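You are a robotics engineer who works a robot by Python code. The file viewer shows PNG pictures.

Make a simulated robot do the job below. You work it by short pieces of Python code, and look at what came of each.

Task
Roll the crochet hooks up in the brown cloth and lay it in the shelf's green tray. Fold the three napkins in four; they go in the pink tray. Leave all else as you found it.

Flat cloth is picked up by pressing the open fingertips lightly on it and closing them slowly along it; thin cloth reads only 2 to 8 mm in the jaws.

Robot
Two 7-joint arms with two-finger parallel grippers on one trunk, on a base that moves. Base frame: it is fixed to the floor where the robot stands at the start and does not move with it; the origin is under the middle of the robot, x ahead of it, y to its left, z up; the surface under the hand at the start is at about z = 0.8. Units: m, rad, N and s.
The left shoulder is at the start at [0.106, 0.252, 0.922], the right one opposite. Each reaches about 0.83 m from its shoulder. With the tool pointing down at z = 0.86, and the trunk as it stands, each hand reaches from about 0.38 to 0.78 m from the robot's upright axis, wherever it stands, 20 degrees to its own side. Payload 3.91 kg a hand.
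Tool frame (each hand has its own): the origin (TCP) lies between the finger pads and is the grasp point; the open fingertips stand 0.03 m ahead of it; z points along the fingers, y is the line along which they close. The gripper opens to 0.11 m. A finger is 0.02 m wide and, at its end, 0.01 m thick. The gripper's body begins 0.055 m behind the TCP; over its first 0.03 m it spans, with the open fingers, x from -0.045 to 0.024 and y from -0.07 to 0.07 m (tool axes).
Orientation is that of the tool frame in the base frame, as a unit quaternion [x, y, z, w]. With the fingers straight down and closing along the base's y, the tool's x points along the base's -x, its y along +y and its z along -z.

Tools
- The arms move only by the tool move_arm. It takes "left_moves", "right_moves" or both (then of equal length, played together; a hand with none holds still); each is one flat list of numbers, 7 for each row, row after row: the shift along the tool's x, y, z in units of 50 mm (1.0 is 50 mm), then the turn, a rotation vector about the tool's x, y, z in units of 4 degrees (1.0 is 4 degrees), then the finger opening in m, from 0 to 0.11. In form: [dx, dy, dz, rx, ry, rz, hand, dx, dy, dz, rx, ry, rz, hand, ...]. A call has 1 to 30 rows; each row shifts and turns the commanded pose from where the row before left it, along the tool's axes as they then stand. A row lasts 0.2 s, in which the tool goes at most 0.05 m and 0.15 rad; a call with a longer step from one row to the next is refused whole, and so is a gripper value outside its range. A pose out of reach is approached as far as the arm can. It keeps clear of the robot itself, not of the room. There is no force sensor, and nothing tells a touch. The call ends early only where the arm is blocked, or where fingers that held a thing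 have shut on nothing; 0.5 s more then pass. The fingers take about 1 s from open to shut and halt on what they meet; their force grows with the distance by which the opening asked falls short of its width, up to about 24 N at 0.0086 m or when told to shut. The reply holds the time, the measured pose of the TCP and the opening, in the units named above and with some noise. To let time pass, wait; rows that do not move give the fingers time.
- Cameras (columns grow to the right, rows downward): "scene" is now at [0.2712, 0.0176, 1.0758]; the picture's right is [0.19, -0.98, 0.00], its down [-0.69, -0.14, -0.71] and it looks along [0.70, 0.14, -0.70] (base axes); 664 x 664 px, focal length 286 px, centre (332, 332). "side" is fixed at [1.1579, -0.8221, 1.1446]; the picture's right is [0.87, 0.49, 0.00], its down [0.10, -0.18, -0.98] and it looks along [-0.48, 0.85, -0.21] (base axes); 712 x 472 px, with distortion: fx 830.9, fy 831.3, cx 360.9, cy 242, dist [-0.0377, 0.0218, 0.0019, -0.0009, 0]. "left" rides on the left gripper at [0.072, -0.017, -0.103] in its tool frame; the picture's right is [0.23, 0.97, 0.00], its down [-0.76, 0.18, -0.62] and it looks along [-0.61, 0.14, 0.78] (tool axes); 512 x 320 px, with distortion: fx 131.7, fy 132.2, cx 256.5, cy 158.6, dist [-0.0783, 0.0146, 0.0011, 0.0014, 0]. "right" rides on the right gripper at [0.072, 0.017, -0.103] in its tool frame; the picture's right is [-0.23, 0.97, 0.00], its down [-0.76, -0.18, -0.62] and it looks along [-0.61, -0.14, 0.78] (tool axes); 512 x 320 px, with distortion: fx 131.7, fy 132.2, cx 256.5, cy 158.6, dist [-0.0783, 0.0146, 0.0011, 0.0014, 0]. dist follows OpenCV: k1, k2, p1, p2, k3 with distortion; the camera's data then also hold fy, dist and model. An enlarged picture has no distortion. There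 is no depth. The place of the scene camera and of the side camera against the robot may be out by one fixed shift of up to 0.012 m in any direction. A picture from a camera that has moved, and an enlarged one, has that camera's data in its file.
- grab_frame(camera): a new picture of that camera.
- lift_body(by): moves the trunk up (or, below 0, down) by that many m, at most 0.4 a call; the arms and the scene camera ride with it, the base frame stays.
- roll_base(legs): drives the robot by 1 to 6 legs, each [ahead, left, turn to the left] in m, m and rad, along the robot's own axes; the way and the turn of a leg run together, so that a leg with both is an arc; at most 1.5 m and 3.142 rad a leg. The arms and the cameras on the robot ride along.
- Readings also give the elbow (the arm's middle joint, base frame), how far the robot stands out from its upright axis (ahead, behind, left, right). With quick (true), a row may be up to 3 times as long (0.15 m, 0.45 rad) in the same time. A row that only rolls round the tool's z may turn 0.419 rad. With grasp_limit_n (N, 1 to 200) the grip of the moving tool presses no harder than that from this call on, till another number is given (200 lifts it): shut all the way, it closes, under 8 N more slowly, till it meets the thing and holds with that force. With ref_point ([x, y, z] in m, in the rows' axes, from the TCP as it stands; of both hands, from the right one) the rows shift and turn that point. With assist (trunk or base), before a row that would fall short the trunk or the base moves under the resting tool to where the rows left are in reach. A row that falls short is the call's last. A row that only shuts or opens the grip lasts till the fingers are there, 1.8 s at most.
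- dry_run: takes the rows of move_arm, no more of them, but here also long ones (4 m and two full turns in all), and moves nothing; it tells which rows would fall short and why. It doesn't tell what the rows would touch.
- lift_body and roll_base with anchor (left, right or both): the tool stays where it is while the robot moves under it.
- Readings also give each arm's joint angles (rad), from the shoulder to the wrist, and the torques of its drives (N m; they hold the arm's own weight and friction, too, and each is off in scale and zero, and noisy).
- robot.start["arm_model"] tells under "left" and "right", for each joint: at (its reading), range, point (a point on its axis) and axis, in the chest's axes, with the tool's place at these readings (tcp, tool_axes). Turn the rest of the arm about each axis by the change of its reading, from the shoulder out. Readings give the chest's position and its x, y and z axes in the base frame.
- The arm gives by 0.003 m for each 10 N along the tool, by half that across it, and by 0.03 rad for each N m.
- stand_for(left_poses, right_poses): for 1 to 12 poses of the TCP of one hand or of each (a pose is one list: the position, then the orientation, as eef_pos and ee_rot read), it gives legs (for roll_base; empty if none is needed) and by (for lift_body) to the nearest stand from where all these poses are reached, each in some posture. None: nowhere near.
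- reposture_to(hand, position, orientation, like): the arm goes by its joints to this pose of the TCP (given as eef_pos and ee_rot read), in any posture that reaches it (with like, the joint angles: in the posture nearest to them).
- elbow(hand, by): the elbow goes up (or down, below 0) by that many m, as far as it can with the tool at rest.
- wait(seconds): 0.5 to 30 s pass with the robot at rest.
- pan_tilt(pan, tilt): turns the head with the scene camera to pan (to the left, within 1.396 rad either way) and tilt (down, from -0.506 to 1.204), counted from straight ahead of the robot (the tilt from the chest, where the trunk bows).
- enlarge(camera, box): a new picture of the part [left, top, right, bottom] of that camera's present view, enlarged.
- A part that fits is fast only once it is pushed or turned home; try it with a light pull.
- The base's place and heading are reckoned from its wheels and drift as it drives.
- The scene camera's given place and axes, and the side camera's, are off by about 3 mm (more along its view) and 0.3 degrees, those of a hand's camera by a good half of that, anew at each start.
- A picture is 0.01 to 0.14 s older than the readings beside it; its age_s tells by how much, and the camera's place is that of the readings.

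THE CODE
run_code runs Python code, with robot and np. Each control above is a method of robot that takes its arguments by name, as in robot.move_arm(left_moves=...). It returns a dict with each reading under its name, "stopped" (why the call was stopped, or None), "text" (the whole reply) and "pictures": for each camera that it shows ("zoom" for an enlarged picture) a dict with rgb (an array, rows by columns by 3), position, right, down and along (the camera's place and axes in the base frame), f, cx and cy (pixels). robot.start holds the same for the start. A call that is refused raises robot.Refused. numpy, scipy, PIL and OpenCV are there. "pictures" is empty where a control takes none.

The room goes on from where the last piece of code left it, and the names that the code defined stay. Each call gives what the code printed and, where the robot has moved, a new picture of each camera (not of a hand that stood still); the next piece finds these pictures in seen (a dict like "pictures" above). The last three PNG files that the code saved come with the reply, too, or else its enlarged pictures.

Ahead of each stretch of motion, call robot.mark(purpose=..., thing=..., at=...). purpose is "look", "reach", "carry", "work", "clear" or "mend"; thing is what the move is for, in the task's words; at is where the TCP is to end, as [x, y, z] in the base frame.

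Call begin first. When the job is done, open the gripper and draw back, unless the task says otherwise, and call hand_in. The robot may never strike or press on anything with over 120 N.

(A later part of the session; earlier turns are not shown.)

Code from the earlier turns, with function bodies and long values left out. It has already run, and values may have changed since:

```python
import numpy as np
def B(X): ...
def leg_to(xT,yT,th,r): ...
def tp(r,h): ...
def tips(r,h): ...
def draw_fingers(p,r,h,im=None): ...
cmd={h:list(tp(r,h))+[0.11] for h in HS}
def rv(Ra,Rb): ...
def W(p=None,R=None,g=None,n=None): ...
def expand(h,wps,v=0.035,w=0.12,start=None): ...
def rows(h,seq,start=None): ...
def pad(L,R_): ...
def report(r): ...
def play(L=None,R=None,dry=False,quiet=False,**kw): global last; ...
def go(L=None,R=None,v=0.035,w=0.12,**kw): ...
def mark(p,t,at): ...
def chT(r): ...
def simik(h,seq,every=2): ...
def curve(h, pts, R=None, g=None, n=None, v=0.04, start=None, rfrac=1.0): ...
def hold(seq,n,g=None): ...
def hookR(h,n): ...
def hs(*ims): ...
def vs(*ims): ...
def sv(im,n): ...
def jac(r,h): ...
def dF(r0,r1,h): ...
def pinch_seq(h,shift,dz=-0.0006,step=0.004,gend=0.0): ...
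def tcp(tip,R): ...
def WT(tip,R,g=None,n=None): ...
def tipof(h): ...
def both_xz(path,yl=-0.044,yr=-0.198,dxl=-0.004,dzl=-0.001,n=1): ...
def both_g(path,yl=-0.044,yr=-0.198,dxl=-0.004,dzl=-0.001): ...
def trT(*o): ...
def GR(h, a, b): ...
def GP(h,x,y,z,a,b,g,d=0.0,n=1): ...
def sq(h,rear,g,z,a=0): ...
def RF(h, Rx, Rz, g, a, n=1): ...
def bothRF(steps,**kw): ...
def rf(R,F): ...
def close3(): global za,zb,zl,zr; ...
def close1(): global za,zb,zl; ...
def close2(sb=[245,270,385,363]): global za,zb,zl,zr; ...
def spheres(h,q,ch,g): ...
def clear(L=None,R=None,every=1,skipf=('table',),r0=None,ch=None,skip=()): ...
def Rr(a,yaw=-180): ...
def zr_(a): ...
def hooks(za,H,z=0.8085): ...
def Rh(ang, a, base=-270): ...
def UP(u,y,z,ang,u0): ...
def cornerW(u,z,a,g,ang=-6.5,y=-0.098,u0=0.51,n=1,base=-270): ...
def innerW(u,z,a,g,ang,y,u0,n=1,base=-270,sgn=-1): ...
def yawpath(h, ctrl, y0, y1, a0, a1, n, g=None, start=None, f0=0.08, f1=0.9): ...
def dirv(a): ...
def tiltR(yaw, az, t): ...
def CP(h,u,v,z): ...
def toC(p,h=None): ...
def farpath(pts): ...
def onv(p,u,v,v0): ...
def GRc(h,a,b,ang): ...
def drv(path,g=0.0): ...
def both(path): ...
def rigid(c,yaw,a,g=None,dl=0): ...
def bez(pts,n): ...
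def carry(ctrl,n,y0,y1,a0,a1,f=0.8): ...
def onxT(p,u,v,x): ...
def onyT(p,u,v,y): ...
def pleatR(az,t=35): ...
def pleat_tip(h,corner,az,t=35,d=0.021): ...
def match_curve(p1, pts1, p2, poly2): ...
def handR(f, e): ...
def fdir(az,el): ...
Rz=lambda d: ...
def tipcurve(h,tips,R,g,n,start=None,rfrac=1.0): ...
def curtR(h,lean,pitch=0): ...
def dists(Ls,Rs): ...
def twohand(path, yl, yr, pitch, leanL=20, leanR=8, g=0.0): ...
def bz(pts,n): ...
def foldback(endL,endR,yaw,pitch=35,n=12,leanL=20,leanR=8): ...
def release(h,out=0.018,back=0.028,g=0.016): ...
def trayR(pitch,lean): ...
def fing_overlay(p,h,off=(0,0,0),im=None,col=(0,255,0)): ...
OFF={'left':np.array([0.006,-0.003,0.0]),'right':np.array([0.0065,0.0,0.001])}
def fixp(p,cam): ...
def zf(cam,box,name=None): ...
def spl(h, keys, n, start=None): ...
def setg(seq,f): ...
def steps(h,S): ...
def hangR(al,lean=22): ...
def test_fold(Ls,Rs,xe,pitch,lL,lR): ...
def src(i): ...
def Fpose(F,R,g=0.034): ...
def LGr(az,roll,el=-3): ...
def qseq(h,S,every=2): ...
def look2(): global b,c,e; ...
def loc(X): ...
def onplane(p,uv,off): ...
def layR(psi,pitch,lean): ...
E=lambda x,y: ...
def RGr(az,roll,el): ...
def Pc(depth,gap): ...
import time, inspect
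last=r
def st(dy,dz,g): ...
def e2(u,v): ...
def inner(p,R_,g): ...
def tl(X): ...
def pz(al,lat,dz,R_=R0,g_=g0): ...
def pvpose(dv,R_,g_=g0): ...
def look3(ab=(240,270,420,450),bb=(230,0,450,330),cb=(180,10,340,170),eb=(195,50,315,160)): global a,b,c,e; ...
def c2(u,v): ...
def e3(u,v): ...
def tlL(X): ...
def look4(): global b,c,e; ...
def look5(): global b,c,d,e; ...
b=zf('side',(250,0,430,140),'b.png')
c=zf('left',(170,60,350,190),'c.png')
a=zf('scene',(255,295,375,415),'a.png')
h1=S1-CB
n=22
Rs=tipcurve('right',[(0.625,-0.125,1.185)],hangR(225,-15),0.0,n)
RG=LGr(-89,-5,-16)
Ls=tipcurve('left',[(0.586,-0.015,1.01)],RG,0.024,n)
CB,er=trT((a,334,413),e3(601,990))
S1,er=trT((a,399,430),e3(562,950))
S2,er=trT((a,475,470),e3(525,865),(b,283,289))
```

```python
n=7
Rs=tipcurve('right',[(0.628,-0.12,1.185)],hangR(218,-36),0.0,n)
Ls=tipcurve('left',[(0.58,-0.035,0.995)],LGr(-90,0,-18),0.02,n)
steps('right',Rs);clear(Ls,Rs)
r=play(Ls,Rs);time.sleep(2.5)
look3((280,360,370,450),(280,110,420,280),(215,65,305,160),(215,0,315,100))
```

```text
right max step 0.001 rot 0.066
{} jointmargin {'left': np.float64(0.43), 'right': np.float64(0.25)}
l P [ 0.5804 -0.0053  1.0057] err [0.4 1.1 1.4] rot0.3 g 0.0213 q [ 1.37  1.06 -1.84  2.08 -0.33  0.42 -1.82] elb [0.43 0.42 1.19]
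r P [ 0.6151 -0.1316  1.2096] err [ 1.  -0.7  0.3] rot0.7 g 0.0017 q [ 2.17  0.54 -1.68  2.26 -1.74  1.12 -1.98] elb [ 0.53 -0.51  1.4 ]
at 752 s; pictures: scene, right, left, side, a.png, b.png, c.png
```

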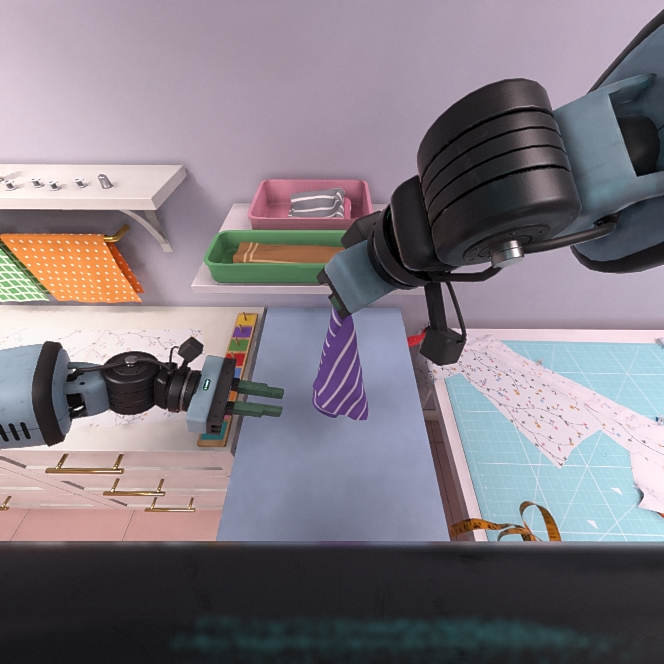

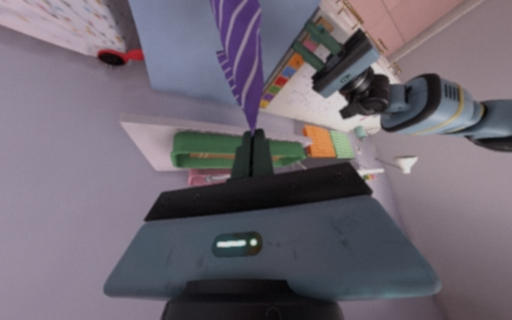

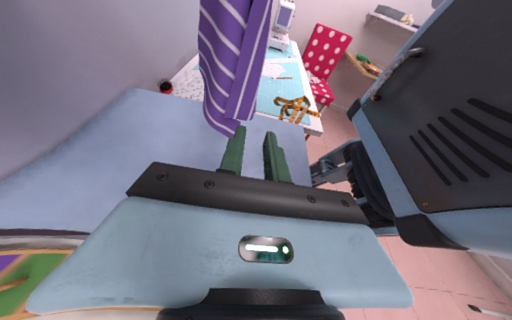

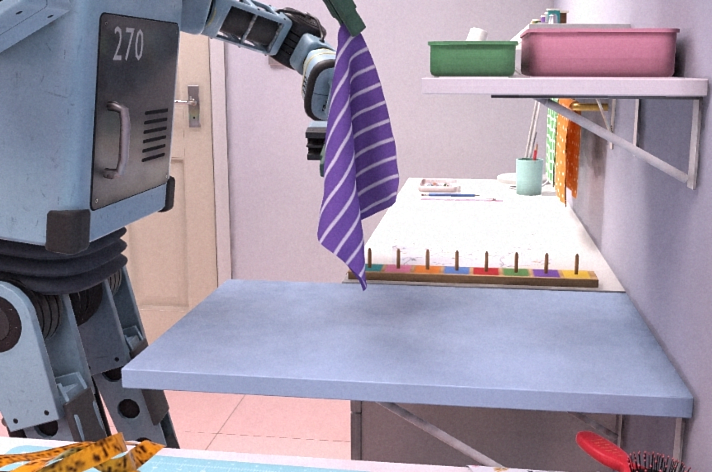

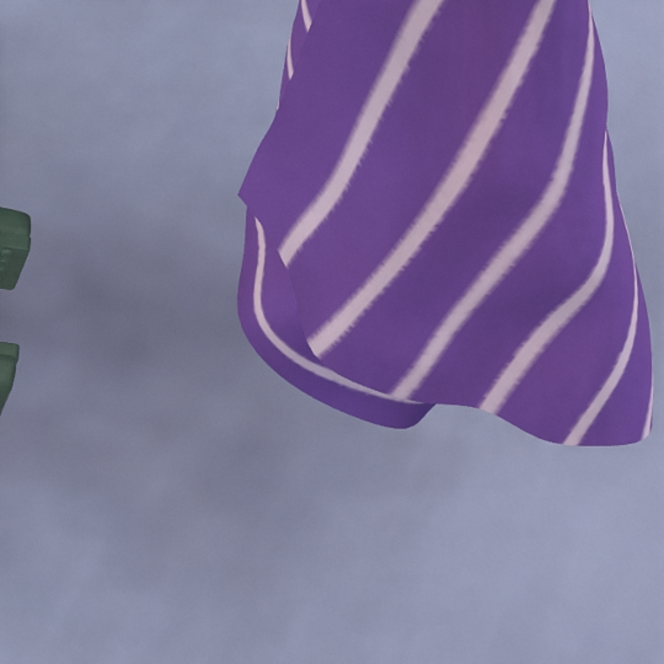

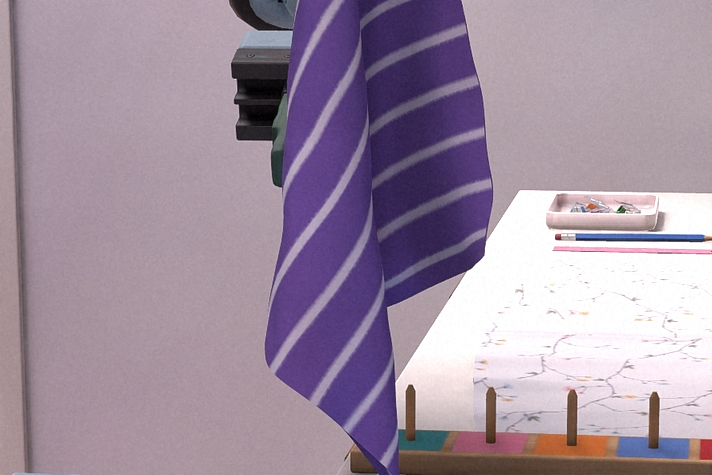

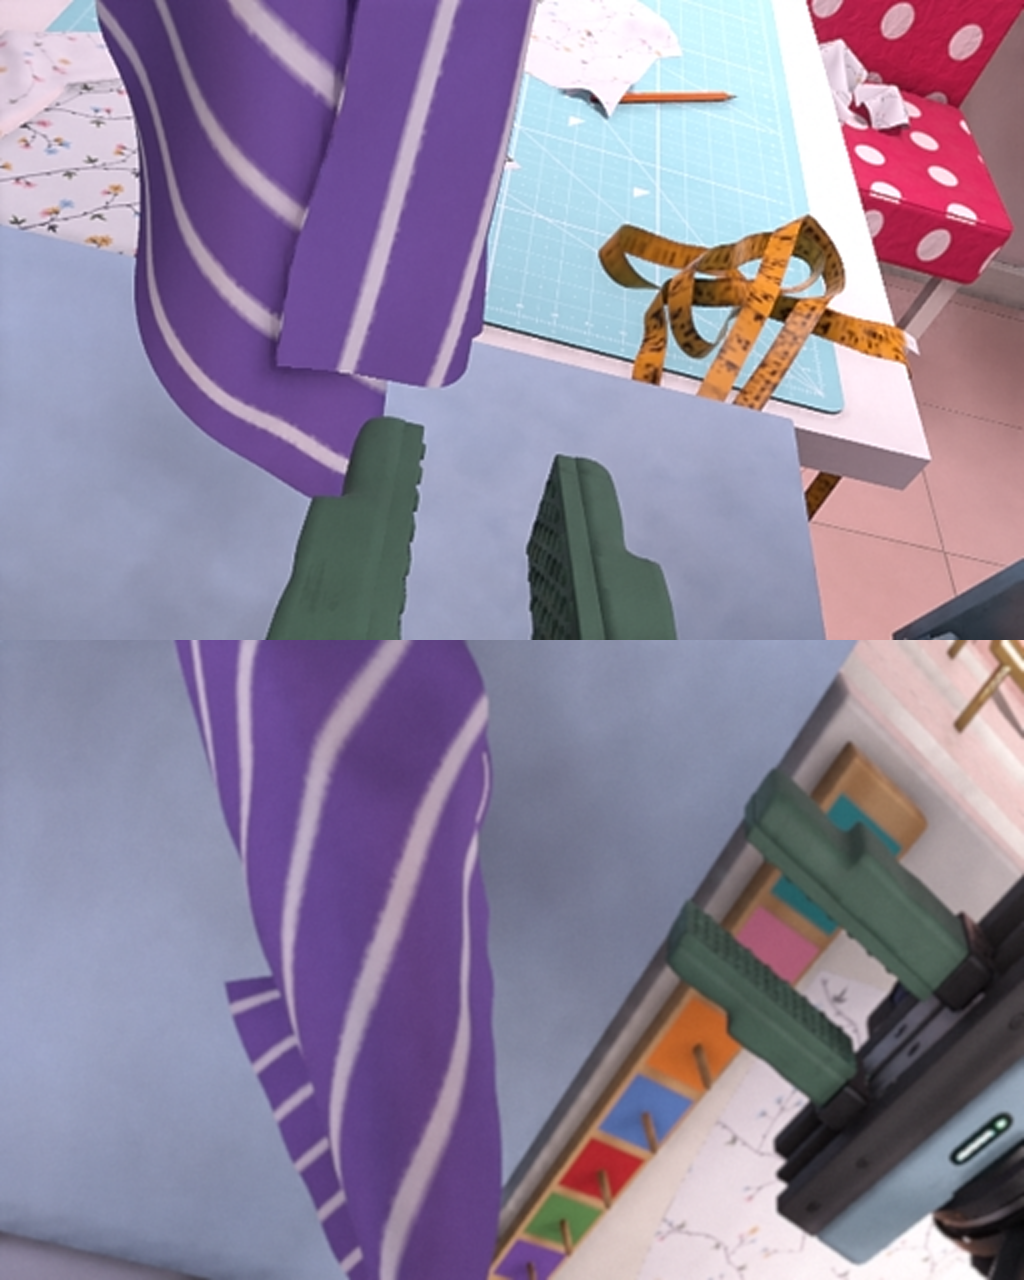

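```python
n=9
Rs=tipcurve('right',[(0.622,-0.13,1.185)],hangR(218,8),0.0,n)
steps('right',Rs);clear(None,Rs)
r=play(None,Rs);time.sleep(2.5)
look3((280,355,380,455),(270,110,420,280),(215,55,315,160),(205,40,315,140))
```

```text
right max step 0.002 rot 0.102
{} jointmargin {'right': np.float64(0.3)}
l P [ 0.5805 -0.0051  1.0058] err [0.5 1.3 1.5] rot0.3 g 0.0213 q [ 1.37  1.06 -1.84  2.08 -0.33  0.42 -1.82] elb [0.43 0.42 1.19]
r P [ 0.6262 -0.1277  1.215 ] err [ 0.9 -0.3  0.3] rot0.6 g 0.0017 q [ 2.15  0.22 -1.69  1.63 -1.04  1.64 -2.44] elb [ 0.56 -0.41  1.4 ]
at 757 s; pictures: scene, right, side, a.png, b.png, c.png
```

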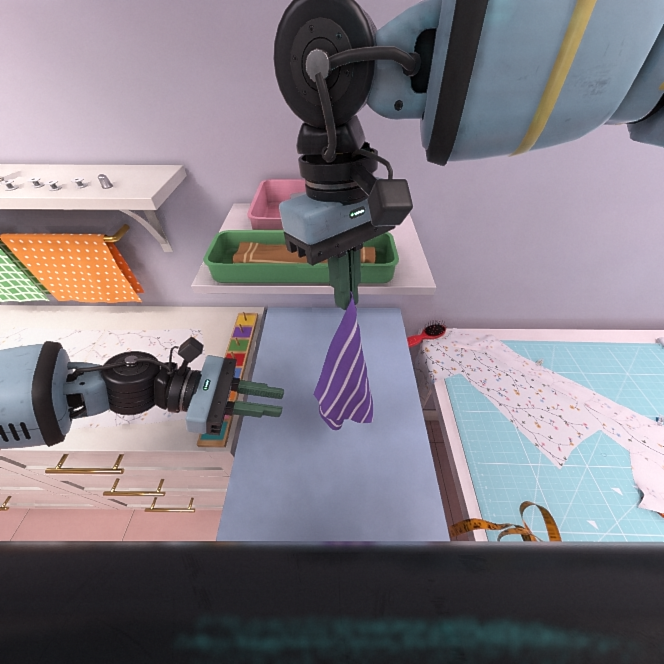

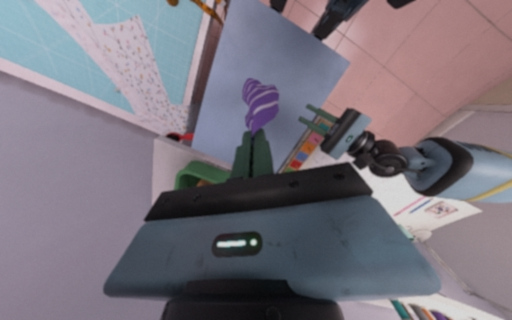

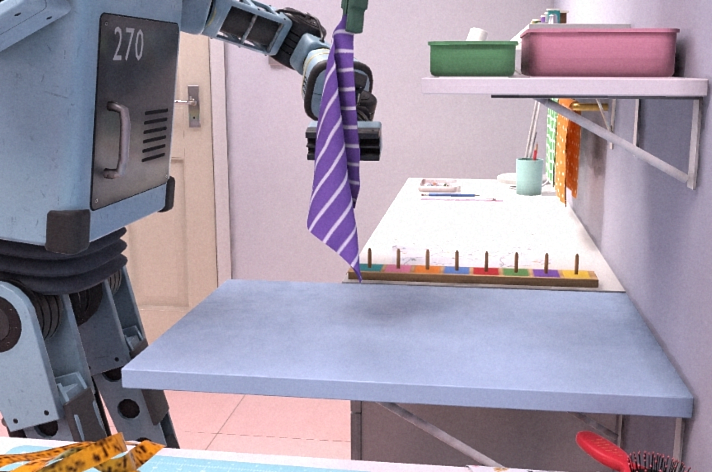

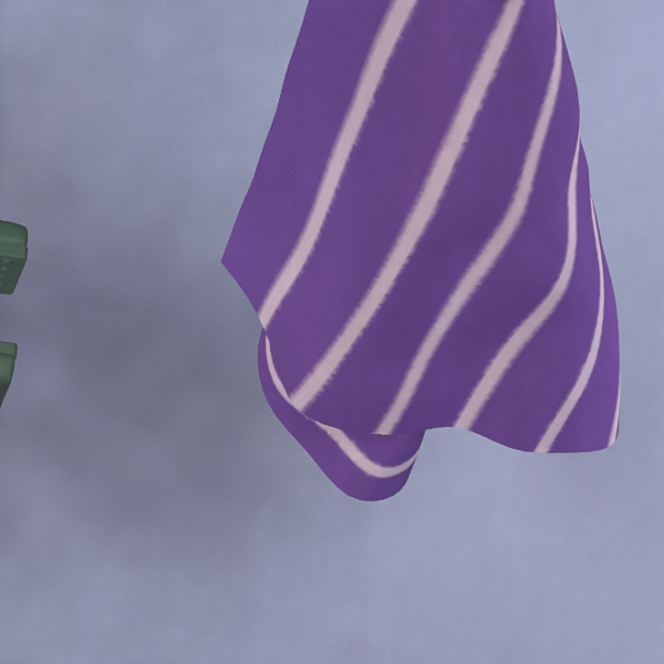

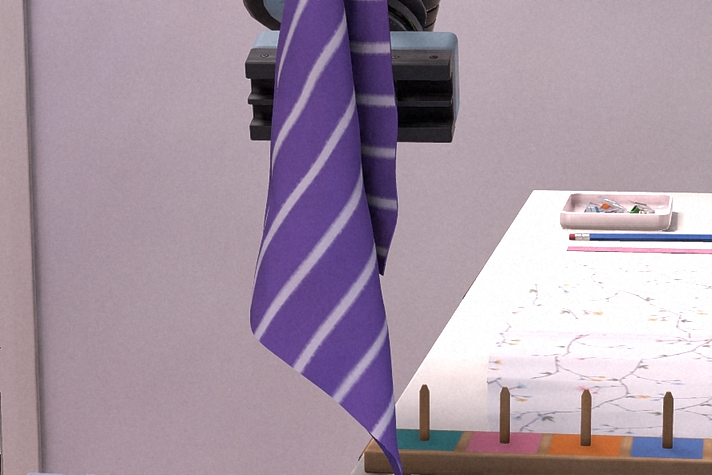

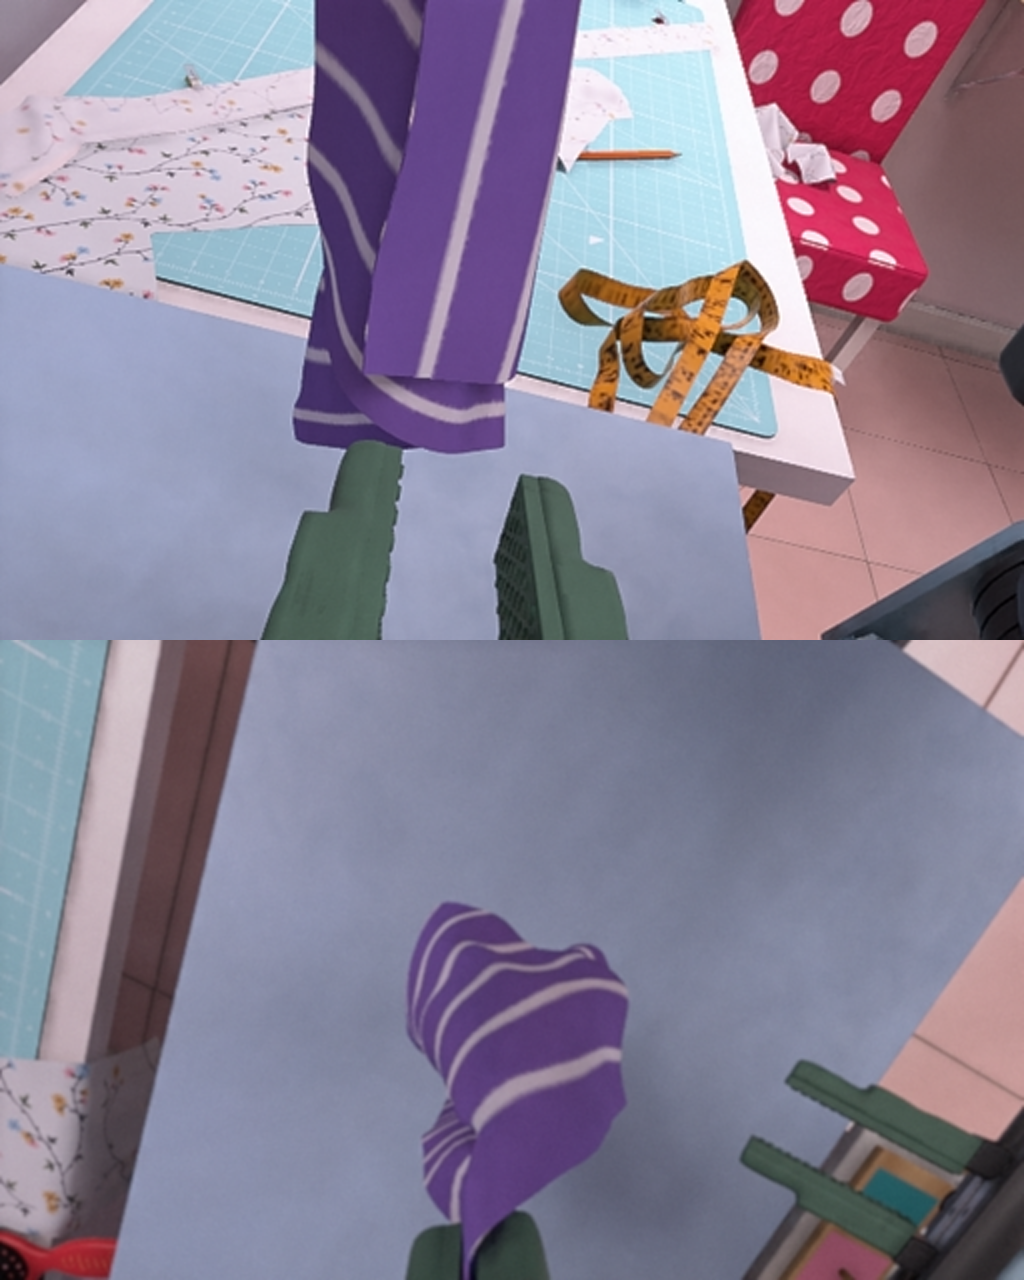

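```python
CB,er=trT((a,221,262),c2(366,374),e3(627,1102));print('B',CB,er)
S1,er=trT((a,262,320),c2(427,378),e3(620,1055));print('s1',S1,er)
S2,er=trT((a,300,408),c2(507,381),e3(629,992));print('s2',S2,er)
U=match_curve(c,[(186,150),(192,110)],a,[(221,262),(235,230),(250,195),(270,140),(290,60)])
h1=(S1-CB)/np.linalg.norm(S1-CB);h2=(U[0]-CB)/np.linalg.norm(U[0]-CB);nrm=np.cross(h1,h2);print(h1,h2,nrm,np.degrees(np.arctan2(h1[1],h1[0])),np.degrees(np.arcsin(h1[2])))
print('D',trT((b,385,274),c2(308,180),e3(423,1140)))
Lb=match_curve(c,[(200,196),(230,205)],a,[(266,335),(272,375),(295,405),(330,435),(375,472)])
```

```text
B [ 0.6004 -0.0805  0.9847] [0.0019, 0.0012, 0.0021]
s1 [ 0.5859 -0.0914  0.9796] [0.0019, 0.002, 0.0024]
s2 [ 0.5638 -0.1007  0.9771] [0.0008, 0.0018, 0.0021]
(186, 150) [236. 228.] [ 0.6003 -0.0833  1.0029] [0.0, 0.0]
(192, 110) [250. 195.] [ 0.6003 -0.0875  1.0192] [0.0, 0.0]
[-0.7673 -0.5807 -0.2722] [-0.0028 -0.1528  0.9882] [-0.6155  0.759   0.1156] -142.8808819981227 -15.797451942456938
D (array([ 0.637 , -0.1603,  0.978 ]), [0.0135, 0.0105, 0.019])
(200, 196) [266. 335.] [ 0.5885 -0.0911  0.9718] [0.002, 0.002]
(230, 205) [282. 389.] [ 0.573  -0.095   0.9686] [0.0, 0.0]
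at 757 s; pictures: none, as the robot has not moved
```

```python
t0=tipof('right')-OFF['right'];rot=25;t1=np.array([0.602,-0.13,1.185]);n=8
Rs=tipcurve('right',[t1],hangR(218+rot,5),0.0,n)
Kp=t1-OFF['right']+Rz(rot)@(CB-t0);print(Kp)
RG=LGr(-114,-4,-17)
Ls=tipcurve('left',[Kp+OFF['left']-0.028*RG[:,2]+0.005*RG[:,0]],RG,0.018,n)
steps('left',Ls);steps('right',Rs);print(clear(Ls,Rs));play(Ls,Rs,dry=True)
r=play(Ls,Rs);time.sleep(2.5)
look3((280,370,360,450),(270,110,420,280),(220,75,300,160),(225,50,315,135))
```

```text
[ 0.5609 -0.0915  0.9847]
left max step 0.006 rot 0.066
right max step 0.003 rot 0.065
{('left', 'shelf'): (np.float64(0.016), 7, 'wrist')} jointmargin {'left': np.float64(0.46), 'right': np.float64(0.28)}
{'left': array([ 1.1854,  0.8014, -1.5016,  1.7831, -0.6276,  0.949 , -1.689 ]), 'right': array([ 2.0853,  0.2538, -1.5712,  1.7625, -1.144 ,  1.6736, -2.7217])}
8 rows: every row is in reach
l P [ 0.5888 -0.044   1.0076] err [0.3 1.1 1.1] rot0.6 g 0.0182 q [ 1.43  0.79 -1.83  1.78 -0.35  0.86 -1.9 ] elb [0.5  0.36 1.19]
r P [ 0.6042 -0.1288  1.2146] err [ 1.  -1.1 -0.3] rot0.8 g 0.0017 q [ 2.13  0.25 -1.63  1.76 -1.11  1.64 -2.76] elb [ 0.56 -0.42  1.4 ]
at 760 s; pictures: scene, right, left, side, a.png, b.png, c.png
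```

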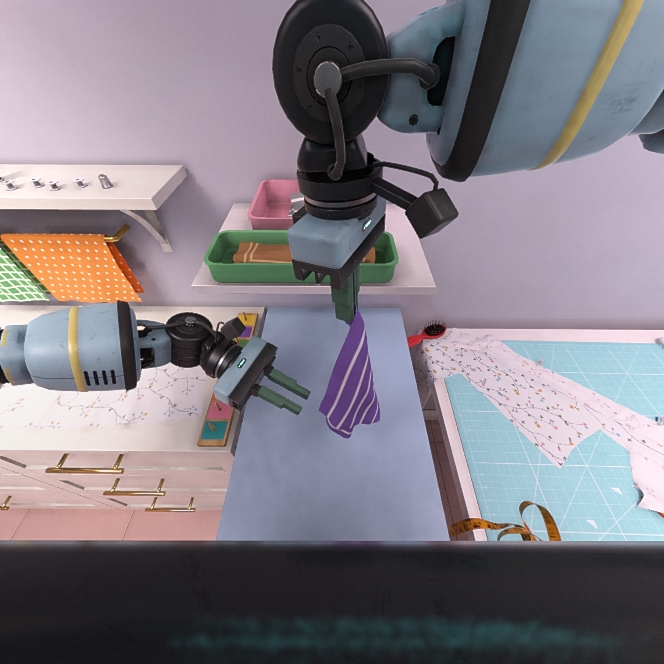

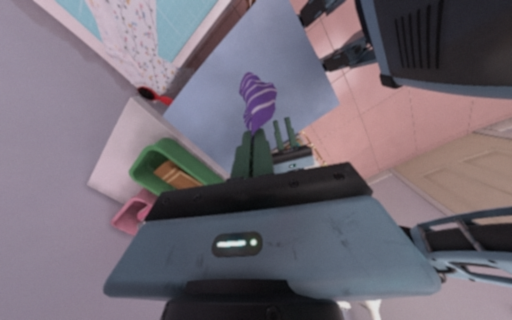

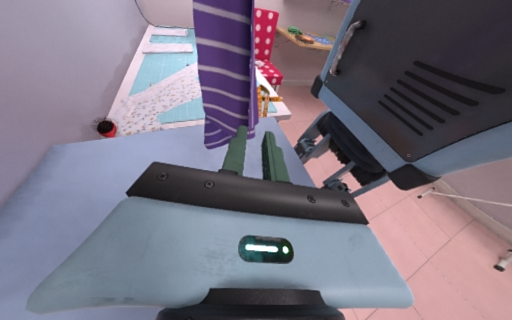

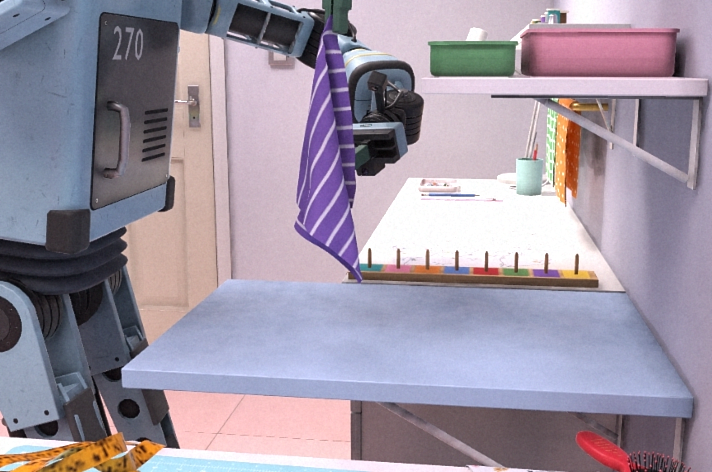

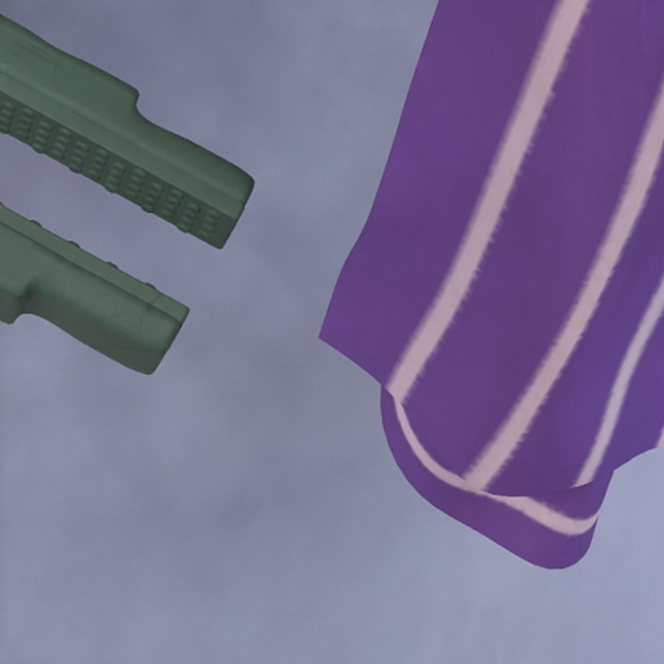

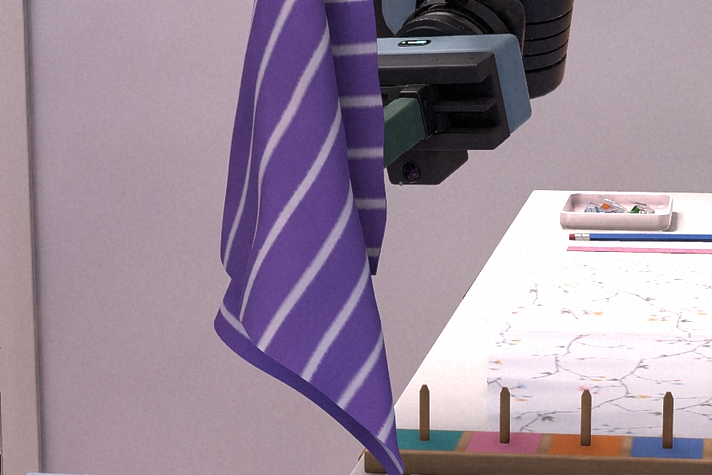

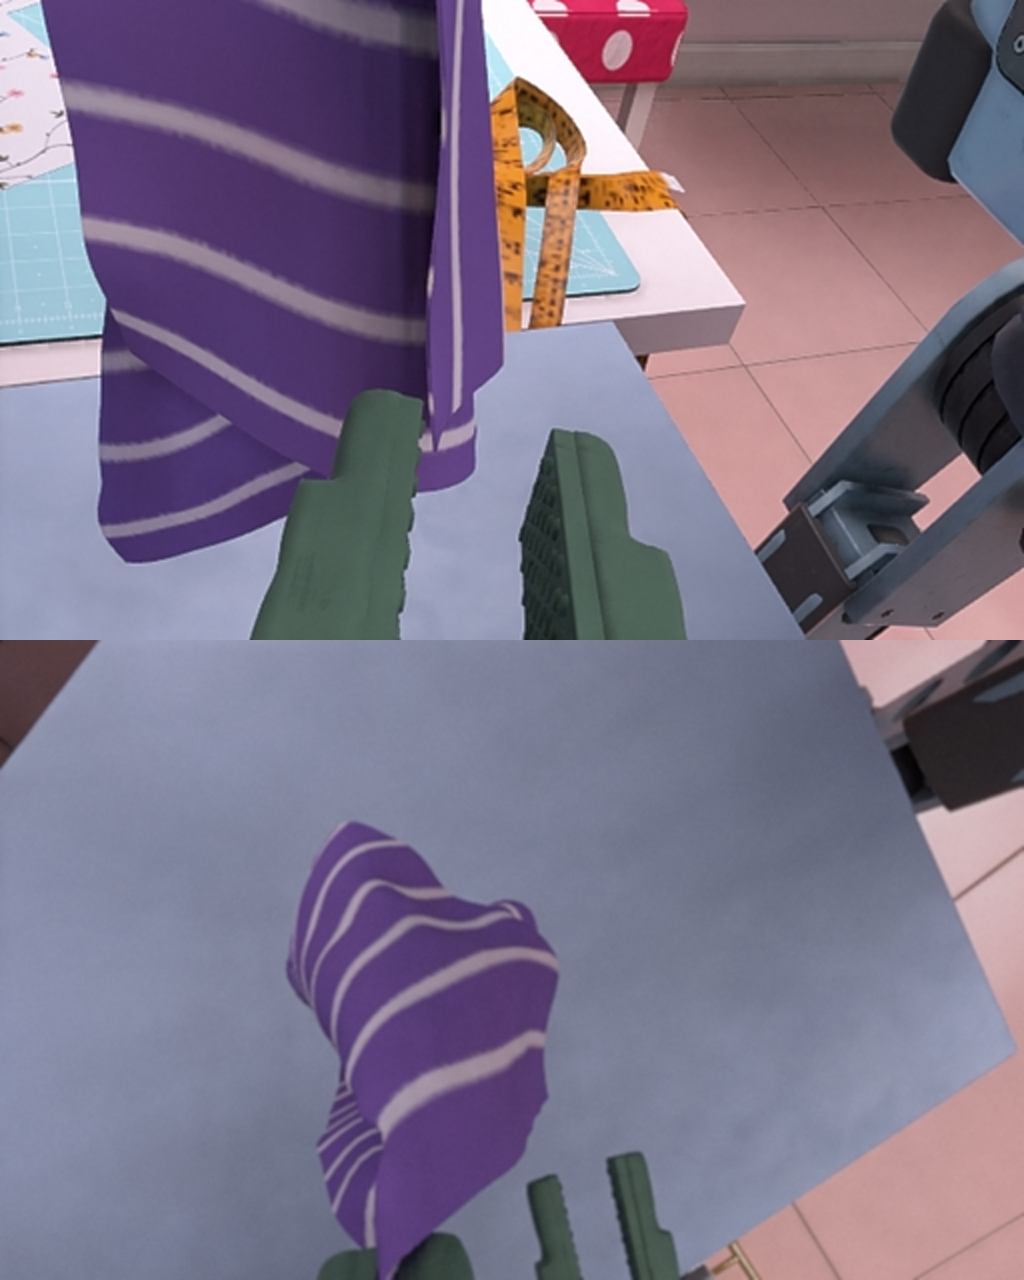

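```python
P,R=tp(last,'left')
for k,v in {'B':[(a,319,337),c2(437,452)],'far tip':[(a,239,220),c2(422,401)],'near tip':[(a,189,308),c2(555,429)],'s1':[(a,395,394),c2(457,411)]}.items():
    X,er=trT(*v);print(k,X,er,tlL(X))
Lb=match_curve(c,[(170,218),(200,222)],a,[(397,402),(405,430),(430,462),(470,487),(530,510)]);print([tlL(x) for x in Lb])
```

```text
B [ 0.5704 -0.0887  0.9836] [0.0, 0.0] [-0.0096 -0.0073  0.0535]
far tip [ 0.5815 -0.0735  1.0115] [0.0001, 0.0001] [ 0.0116 -0.0127  0.028 ]
near tip [ 0.5632 -0.0649  1.0105] [0.0001, 0.0001] [0.0118 0.0076 0.0278]
s1 [ 0.5605 -0.1039  0.978 ] [0.0004, 0.0004] [-0.0096 -0.0044  0.0722]
(170, 218) [397. 402.] [ 0.5742 -0.1092  0.962 ] [0.0087, 0.0087]
(200, 222) [530. 510.] [ 0.5563 -0.1341  0.9361] [0.0025, 0.0025]
[array([-0.026 , -0.0181,  0.0762]), array([-0.0419, -0.0107,  0.1123])]
at 760 s; pictures: none, as the robot has not moved
```

```python
P0,R0,g0=cmd['left']
Ls=tipcurve('left',[P0+R0@[-0.006,0.0005,0.0475+0.03]],R0,0.018,5)
clear(Ls,None)
r=play(Ls,None);time.sleep(0.6)
look3((290,375,360,445),(270,110,420,280),(225,90,295,160),(235,70,305,140))
```

```text
{('left', 'shelf'): (np.float64(0.02), 0, 'wrist')} jointmargin {'left': np.float64(0.72)}
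l P [ 0.5707 -0.0837  0.9886] err [0.1 1.2 1.8] rot0.5 g 0.0182 q [ 1.38  0.7  -1.83  1.8  -0.38  0.75 -1.89] elb [0.52 0.33 1.17]
r P [ 0.6043 -0.1286  1.2145] err [ 1.1 -0.9 -0.4] rot0.6 g 0.0017 q [ 2.13  0.25 -1.62  1.76 -1.12  1.63 -2.76] elb [ 0.56 -0.42  1.4 ]
at 764 s; pictures: scene, left, side, a.png, b.png, c.png
```

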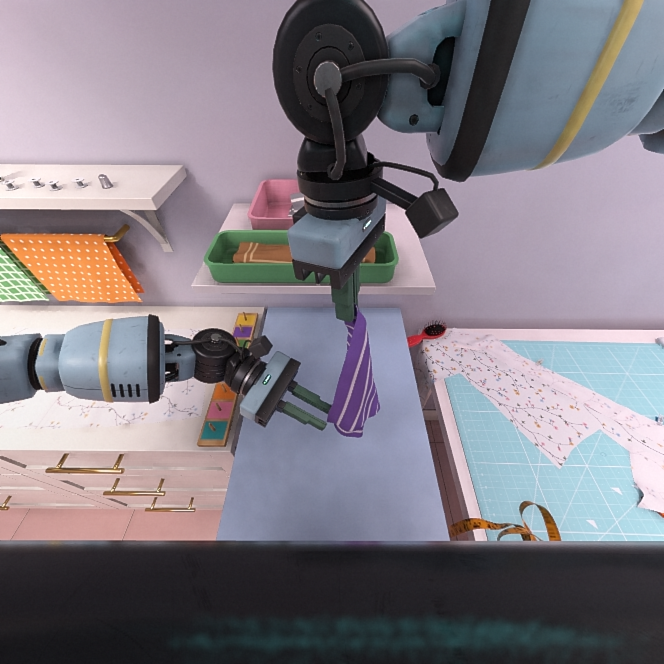

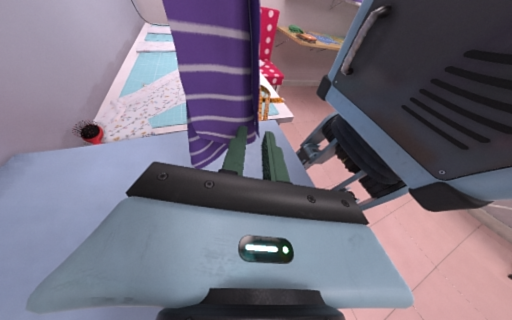

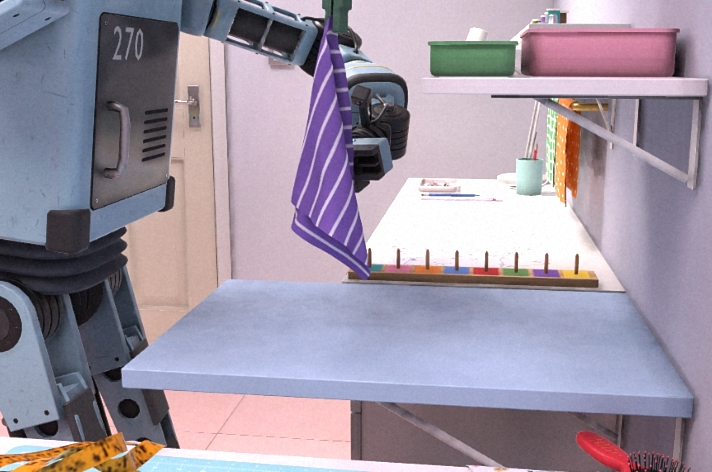

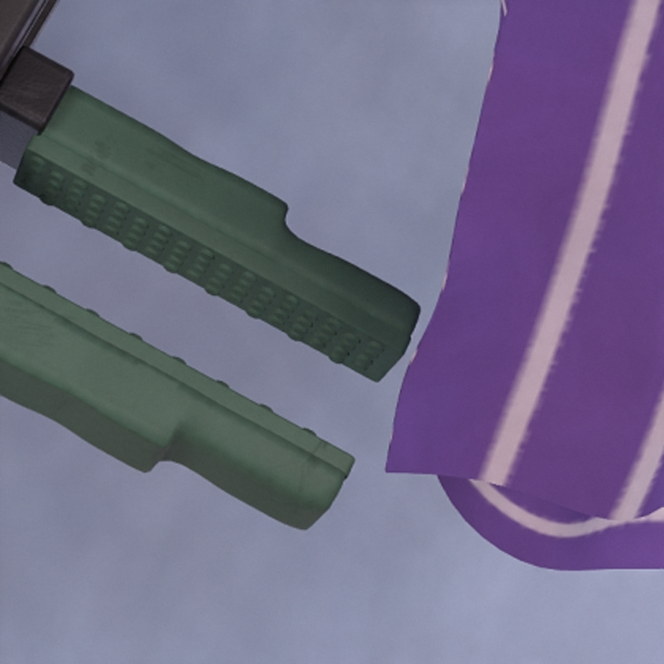

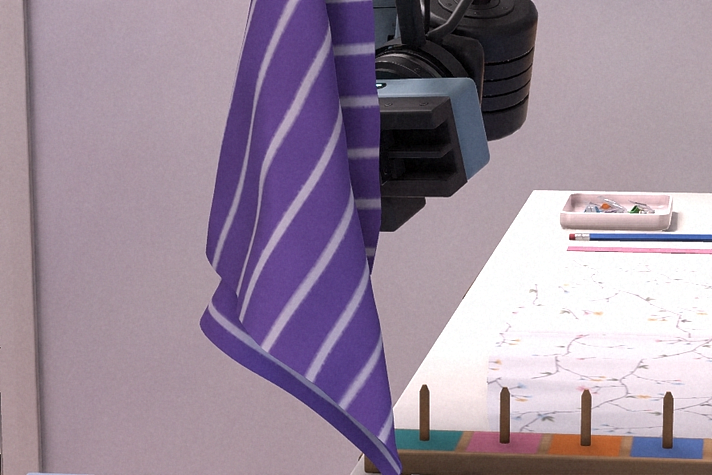

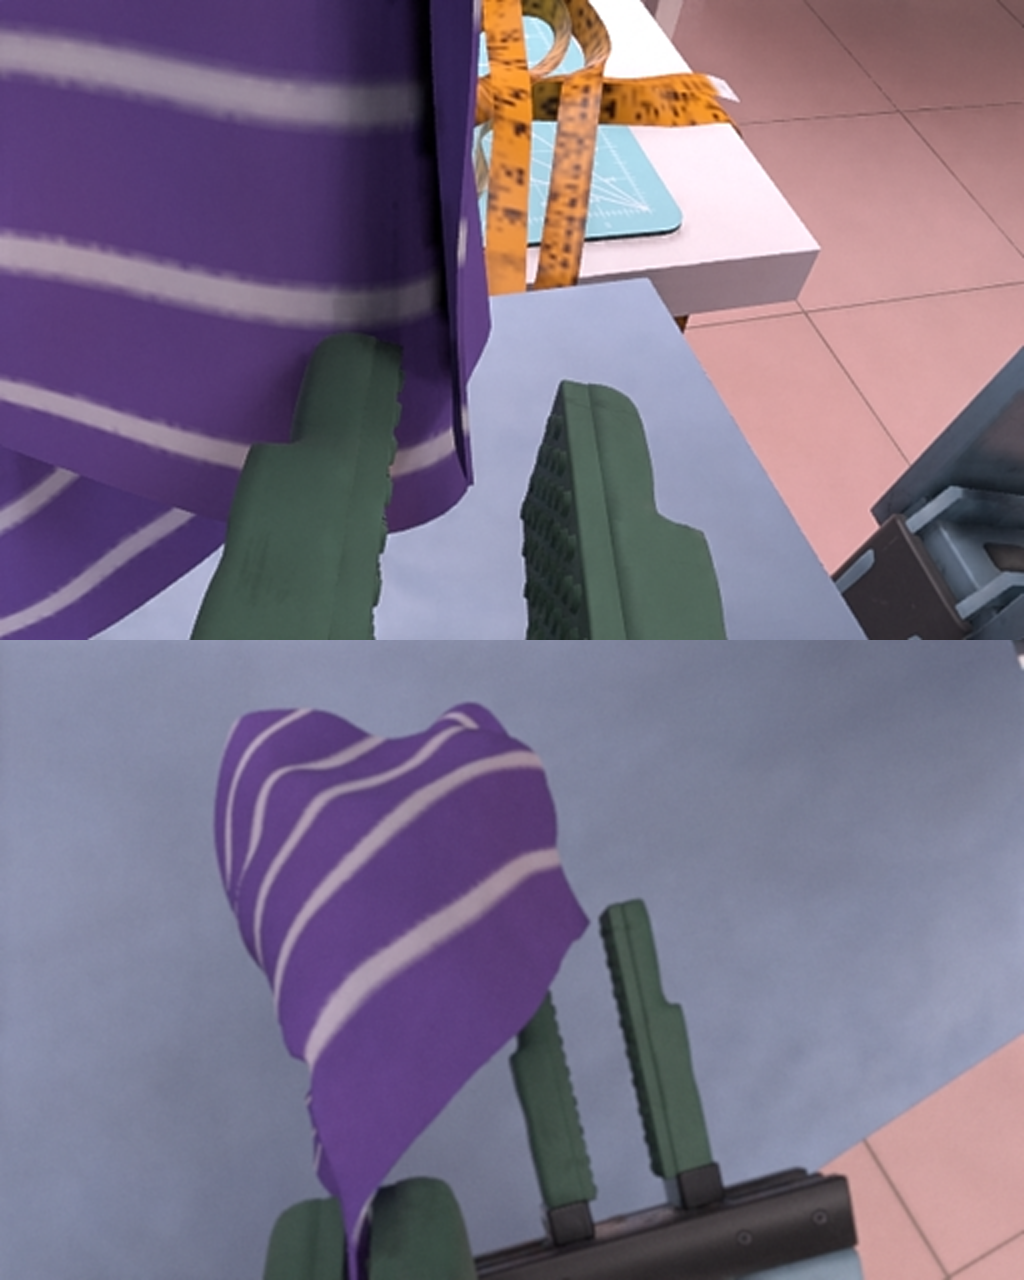

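```python
P,R=tp(last,'left')
for k,v in {'B':[(a,386,472),c2(470,485)],'B3':[(a,386,472),e3(589,922)],'s1':[(a,493,482),e3(558,857)],'far tip':[(a,409,340),c2(402,345)],'near tip':[(a,354,458),c2(563,381)]}.items():
    X,er=trT(*v);print(k,X,er,tlL(X))
Lb=match_curve(c,[(200,232),(212,226),(222,218)],a,[(478,482),(500,507),(535,528),(570,531),(610,520)]);print([tlL(x) for x in Lb])
```

```text
B [ 0.5522 -0.1091  0.9687] [0.0002, 0.0002] [-0.0101  0.0007  0.0355]
B3 [ 0.5519 -0.1065  0.9732] [0.0031, 0.0031] [-0.0064  0.0017  0.032 ]
s1 [ 0.5495 -0.1254  0.9742] [0.0028, 0.0028] [-0.0005 -0.004   0.0492]
far tip [ 0.5643 -0.1126  0.9938] [0.001, 0.001] [ 0.0126 -0.0133  0.0266]
near tip [ 0.5451 -0.1041  0.9913] [0.0002, 0.0002] [0.0116 0.0078 0.0273]
(200, 232) [497. 503.] [ 0.5537 -0.1292  0.9516] [0.0002, 0.0002]
(212, 226) [493. 499.] [ 0.5517 -0.1276  0.9565] [0.0012, 0.0012]
(222, 218) [495. 501.] [ 0.5494 -0.1275  0.9601] [0.0017, 0.0017]
[array([-0.022 , -0.008 ,  0.0574]), array([-0.0173, -0.0059,  0.0554]), array([-0.0135, -0.0039,  0.0551])]
at 764 s; pictures: none, as the robot has not moved
```

```python
P0,R0,g0=cmd['left']
Ls=[(P0+R0@[-0.001*k,0.003*k,0.0],R0,0.018) for k in (1,2,3)]
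r=play(Ls,None);time.sleep(1.0)
look3((290,380,360,450),(270,110,420,280),(225,90,295,160),(235,70,305,140))
```

```text
l P [ 0.5634 -0.0789  0.985 ] err [0.3 1.5 1.6] rot0.5 g 0.0182 q [ 1.36  0.72 -1.84  1.82 -0.39  0.74 -1.9 ] elb [0.51 0.34 1.17]
r P [ 0.6043 -0.1284  1.2145] err [ 1.1 -0.7 -0.4] rot0.6 g 0.0017 q [ 2.13  0.25 -1.62  1.76 -1.12  1.63 -2.76] elb [ 0.56 -0.42  1.4 ]
at 766 s; pictures: scene, left, side, a.png, b.png, c.png
```

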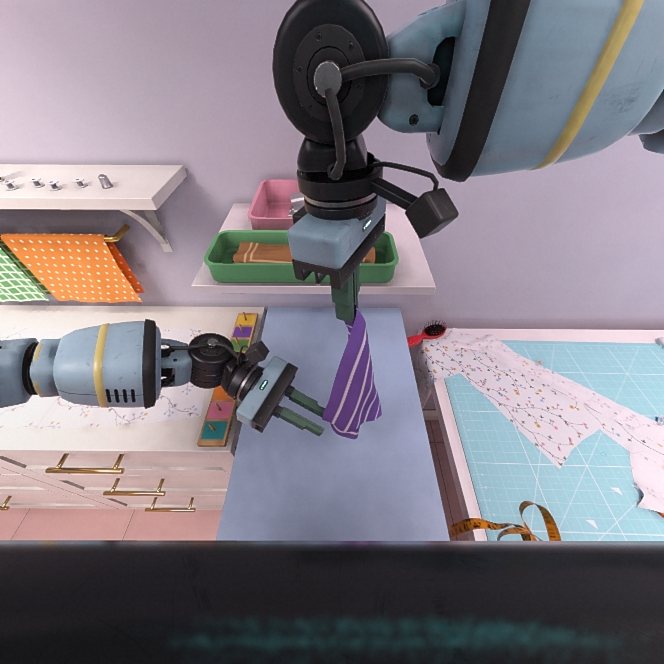

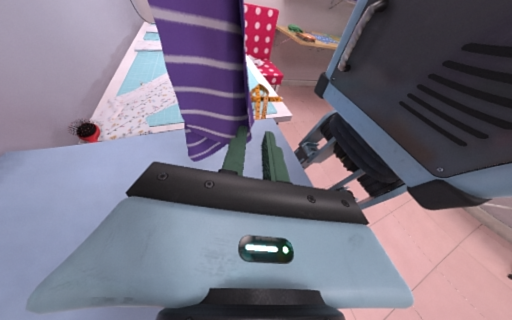

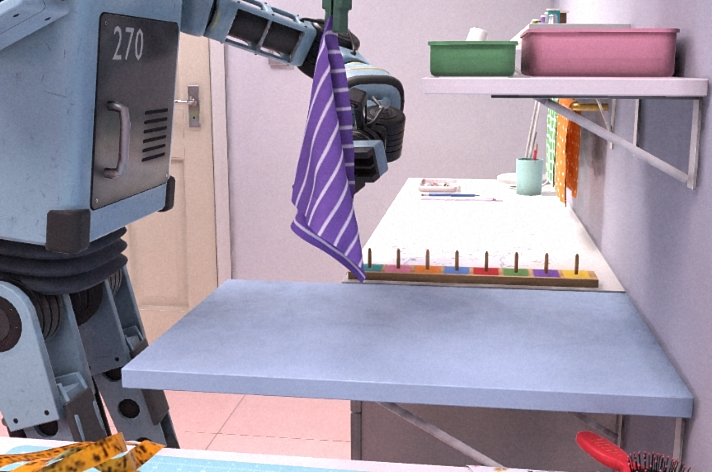

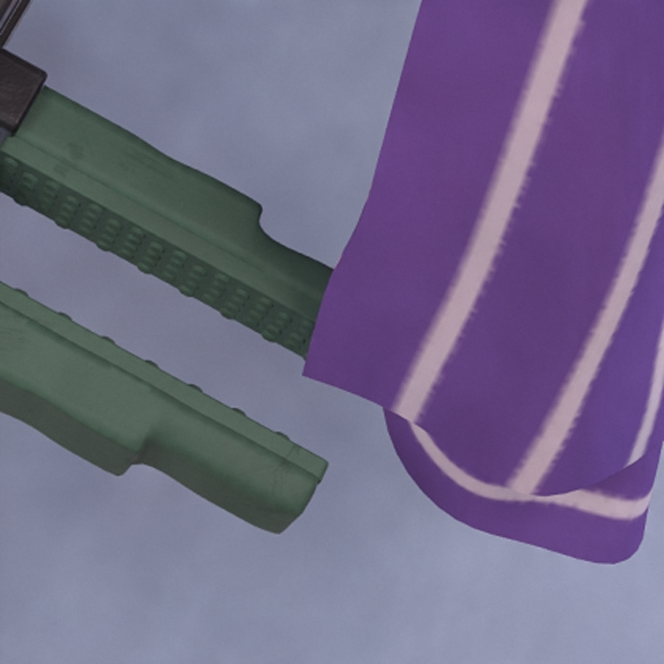

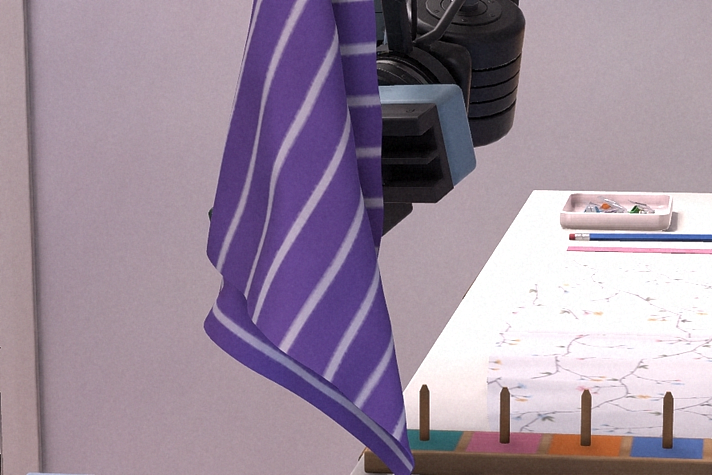

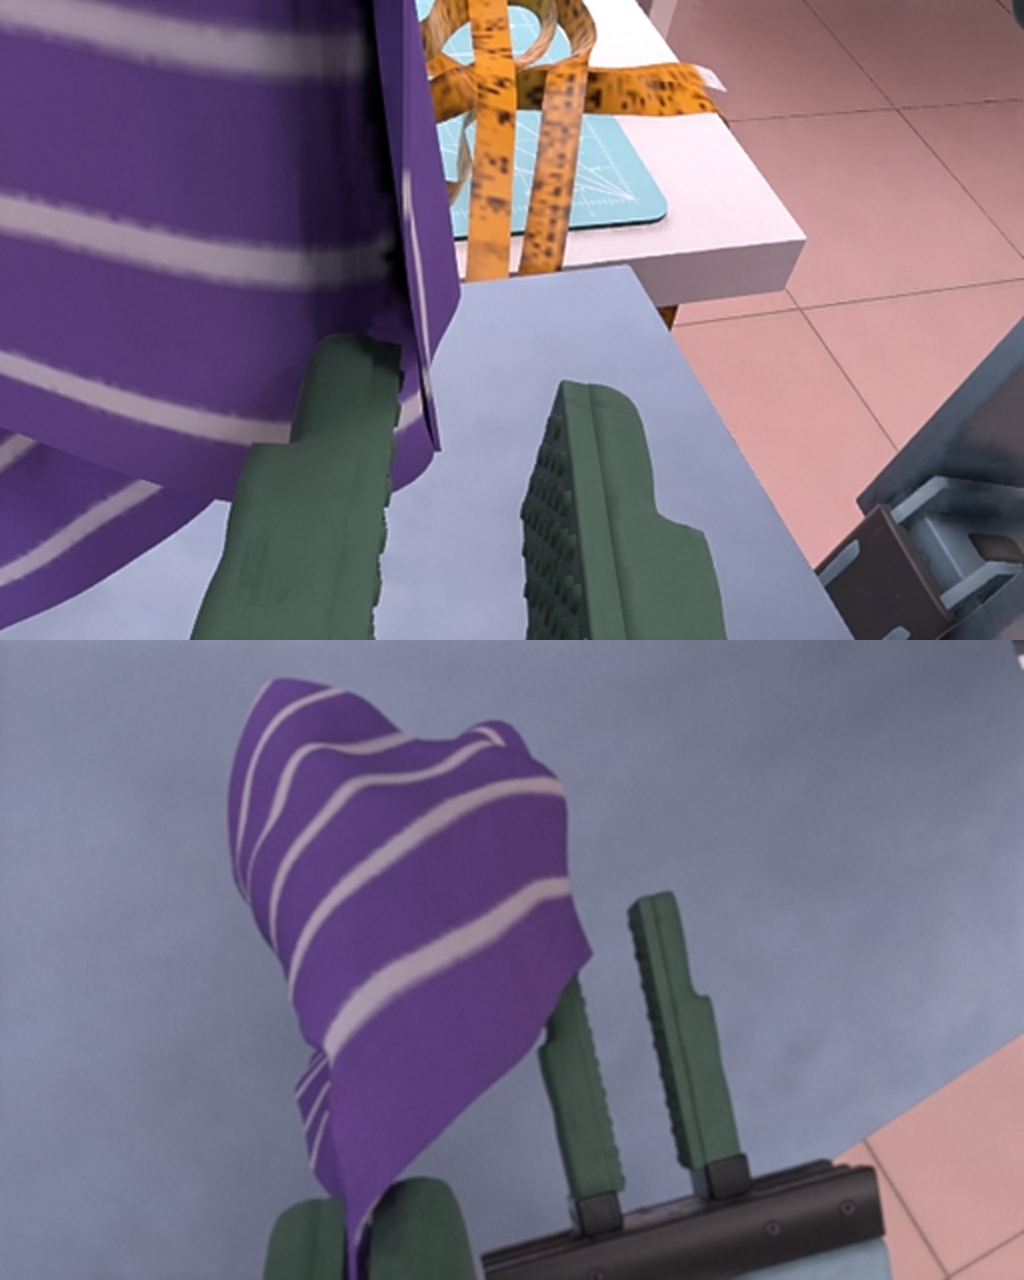

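```python
P,R=tp(last,'left')
for k,v in {'B':[(a,303,375),c2(439,449)],'B3':[(a,303,375),e3(592,952)],'s1':[(a,406,416),c2(428,385)]}.items():
    X,er=trT(*v);print(k,X,er,tlL(X))
```

```text
B [ 0.5549 -0.0952  0.984 ] [0.0004, 0.0004] [ 0.004  -0.0058  0.0182]
B3 [ 0.5575 -0.0959  0.976 ] [0.0014, 0.0014] [-0.0038 -0.0079  0.0201]
s1 [ 0.55   -0.1126  0.9773] [0.0003, 0.0003] [ 0.0026 -0.0081  0.0373]
at 766 s; pictures: none, as the robot has not moved
```

```python
P0,R0,g0=cmd['left']
Ls=[(P0+R0@[0.001*k,0.003*k,0.0013*k],R0,0.018) for k in (1,2,3)]
r=play(Ls,None);time.sleep(1.0)
look3((290,380,360,450),(270,110,420,280),(225,90,295,160),(235,70,305,140))
```

```text
l P [ 0.5531 -0.0793  0.9861] err [0.2 1.4 1.6] rot0.6 g 0.0182 q [ 1.36  0.74 -1.84  1.86 -0.4   0.71 -1.89] elb [0.51 0.34 1.17]
r P [ 0.6042 -0.1285  1.2145] err [ 1.1 -0.8 -0.4] rot0.6 g 0.0017 q [ 2.13  0.25 -1.62  1.76 -1.12  1.63 -2.76] elb [ 0.56 -0.42  1.4 ]
at 767 s; pictures: scene, left, side, a.png, b.png, c.png
```

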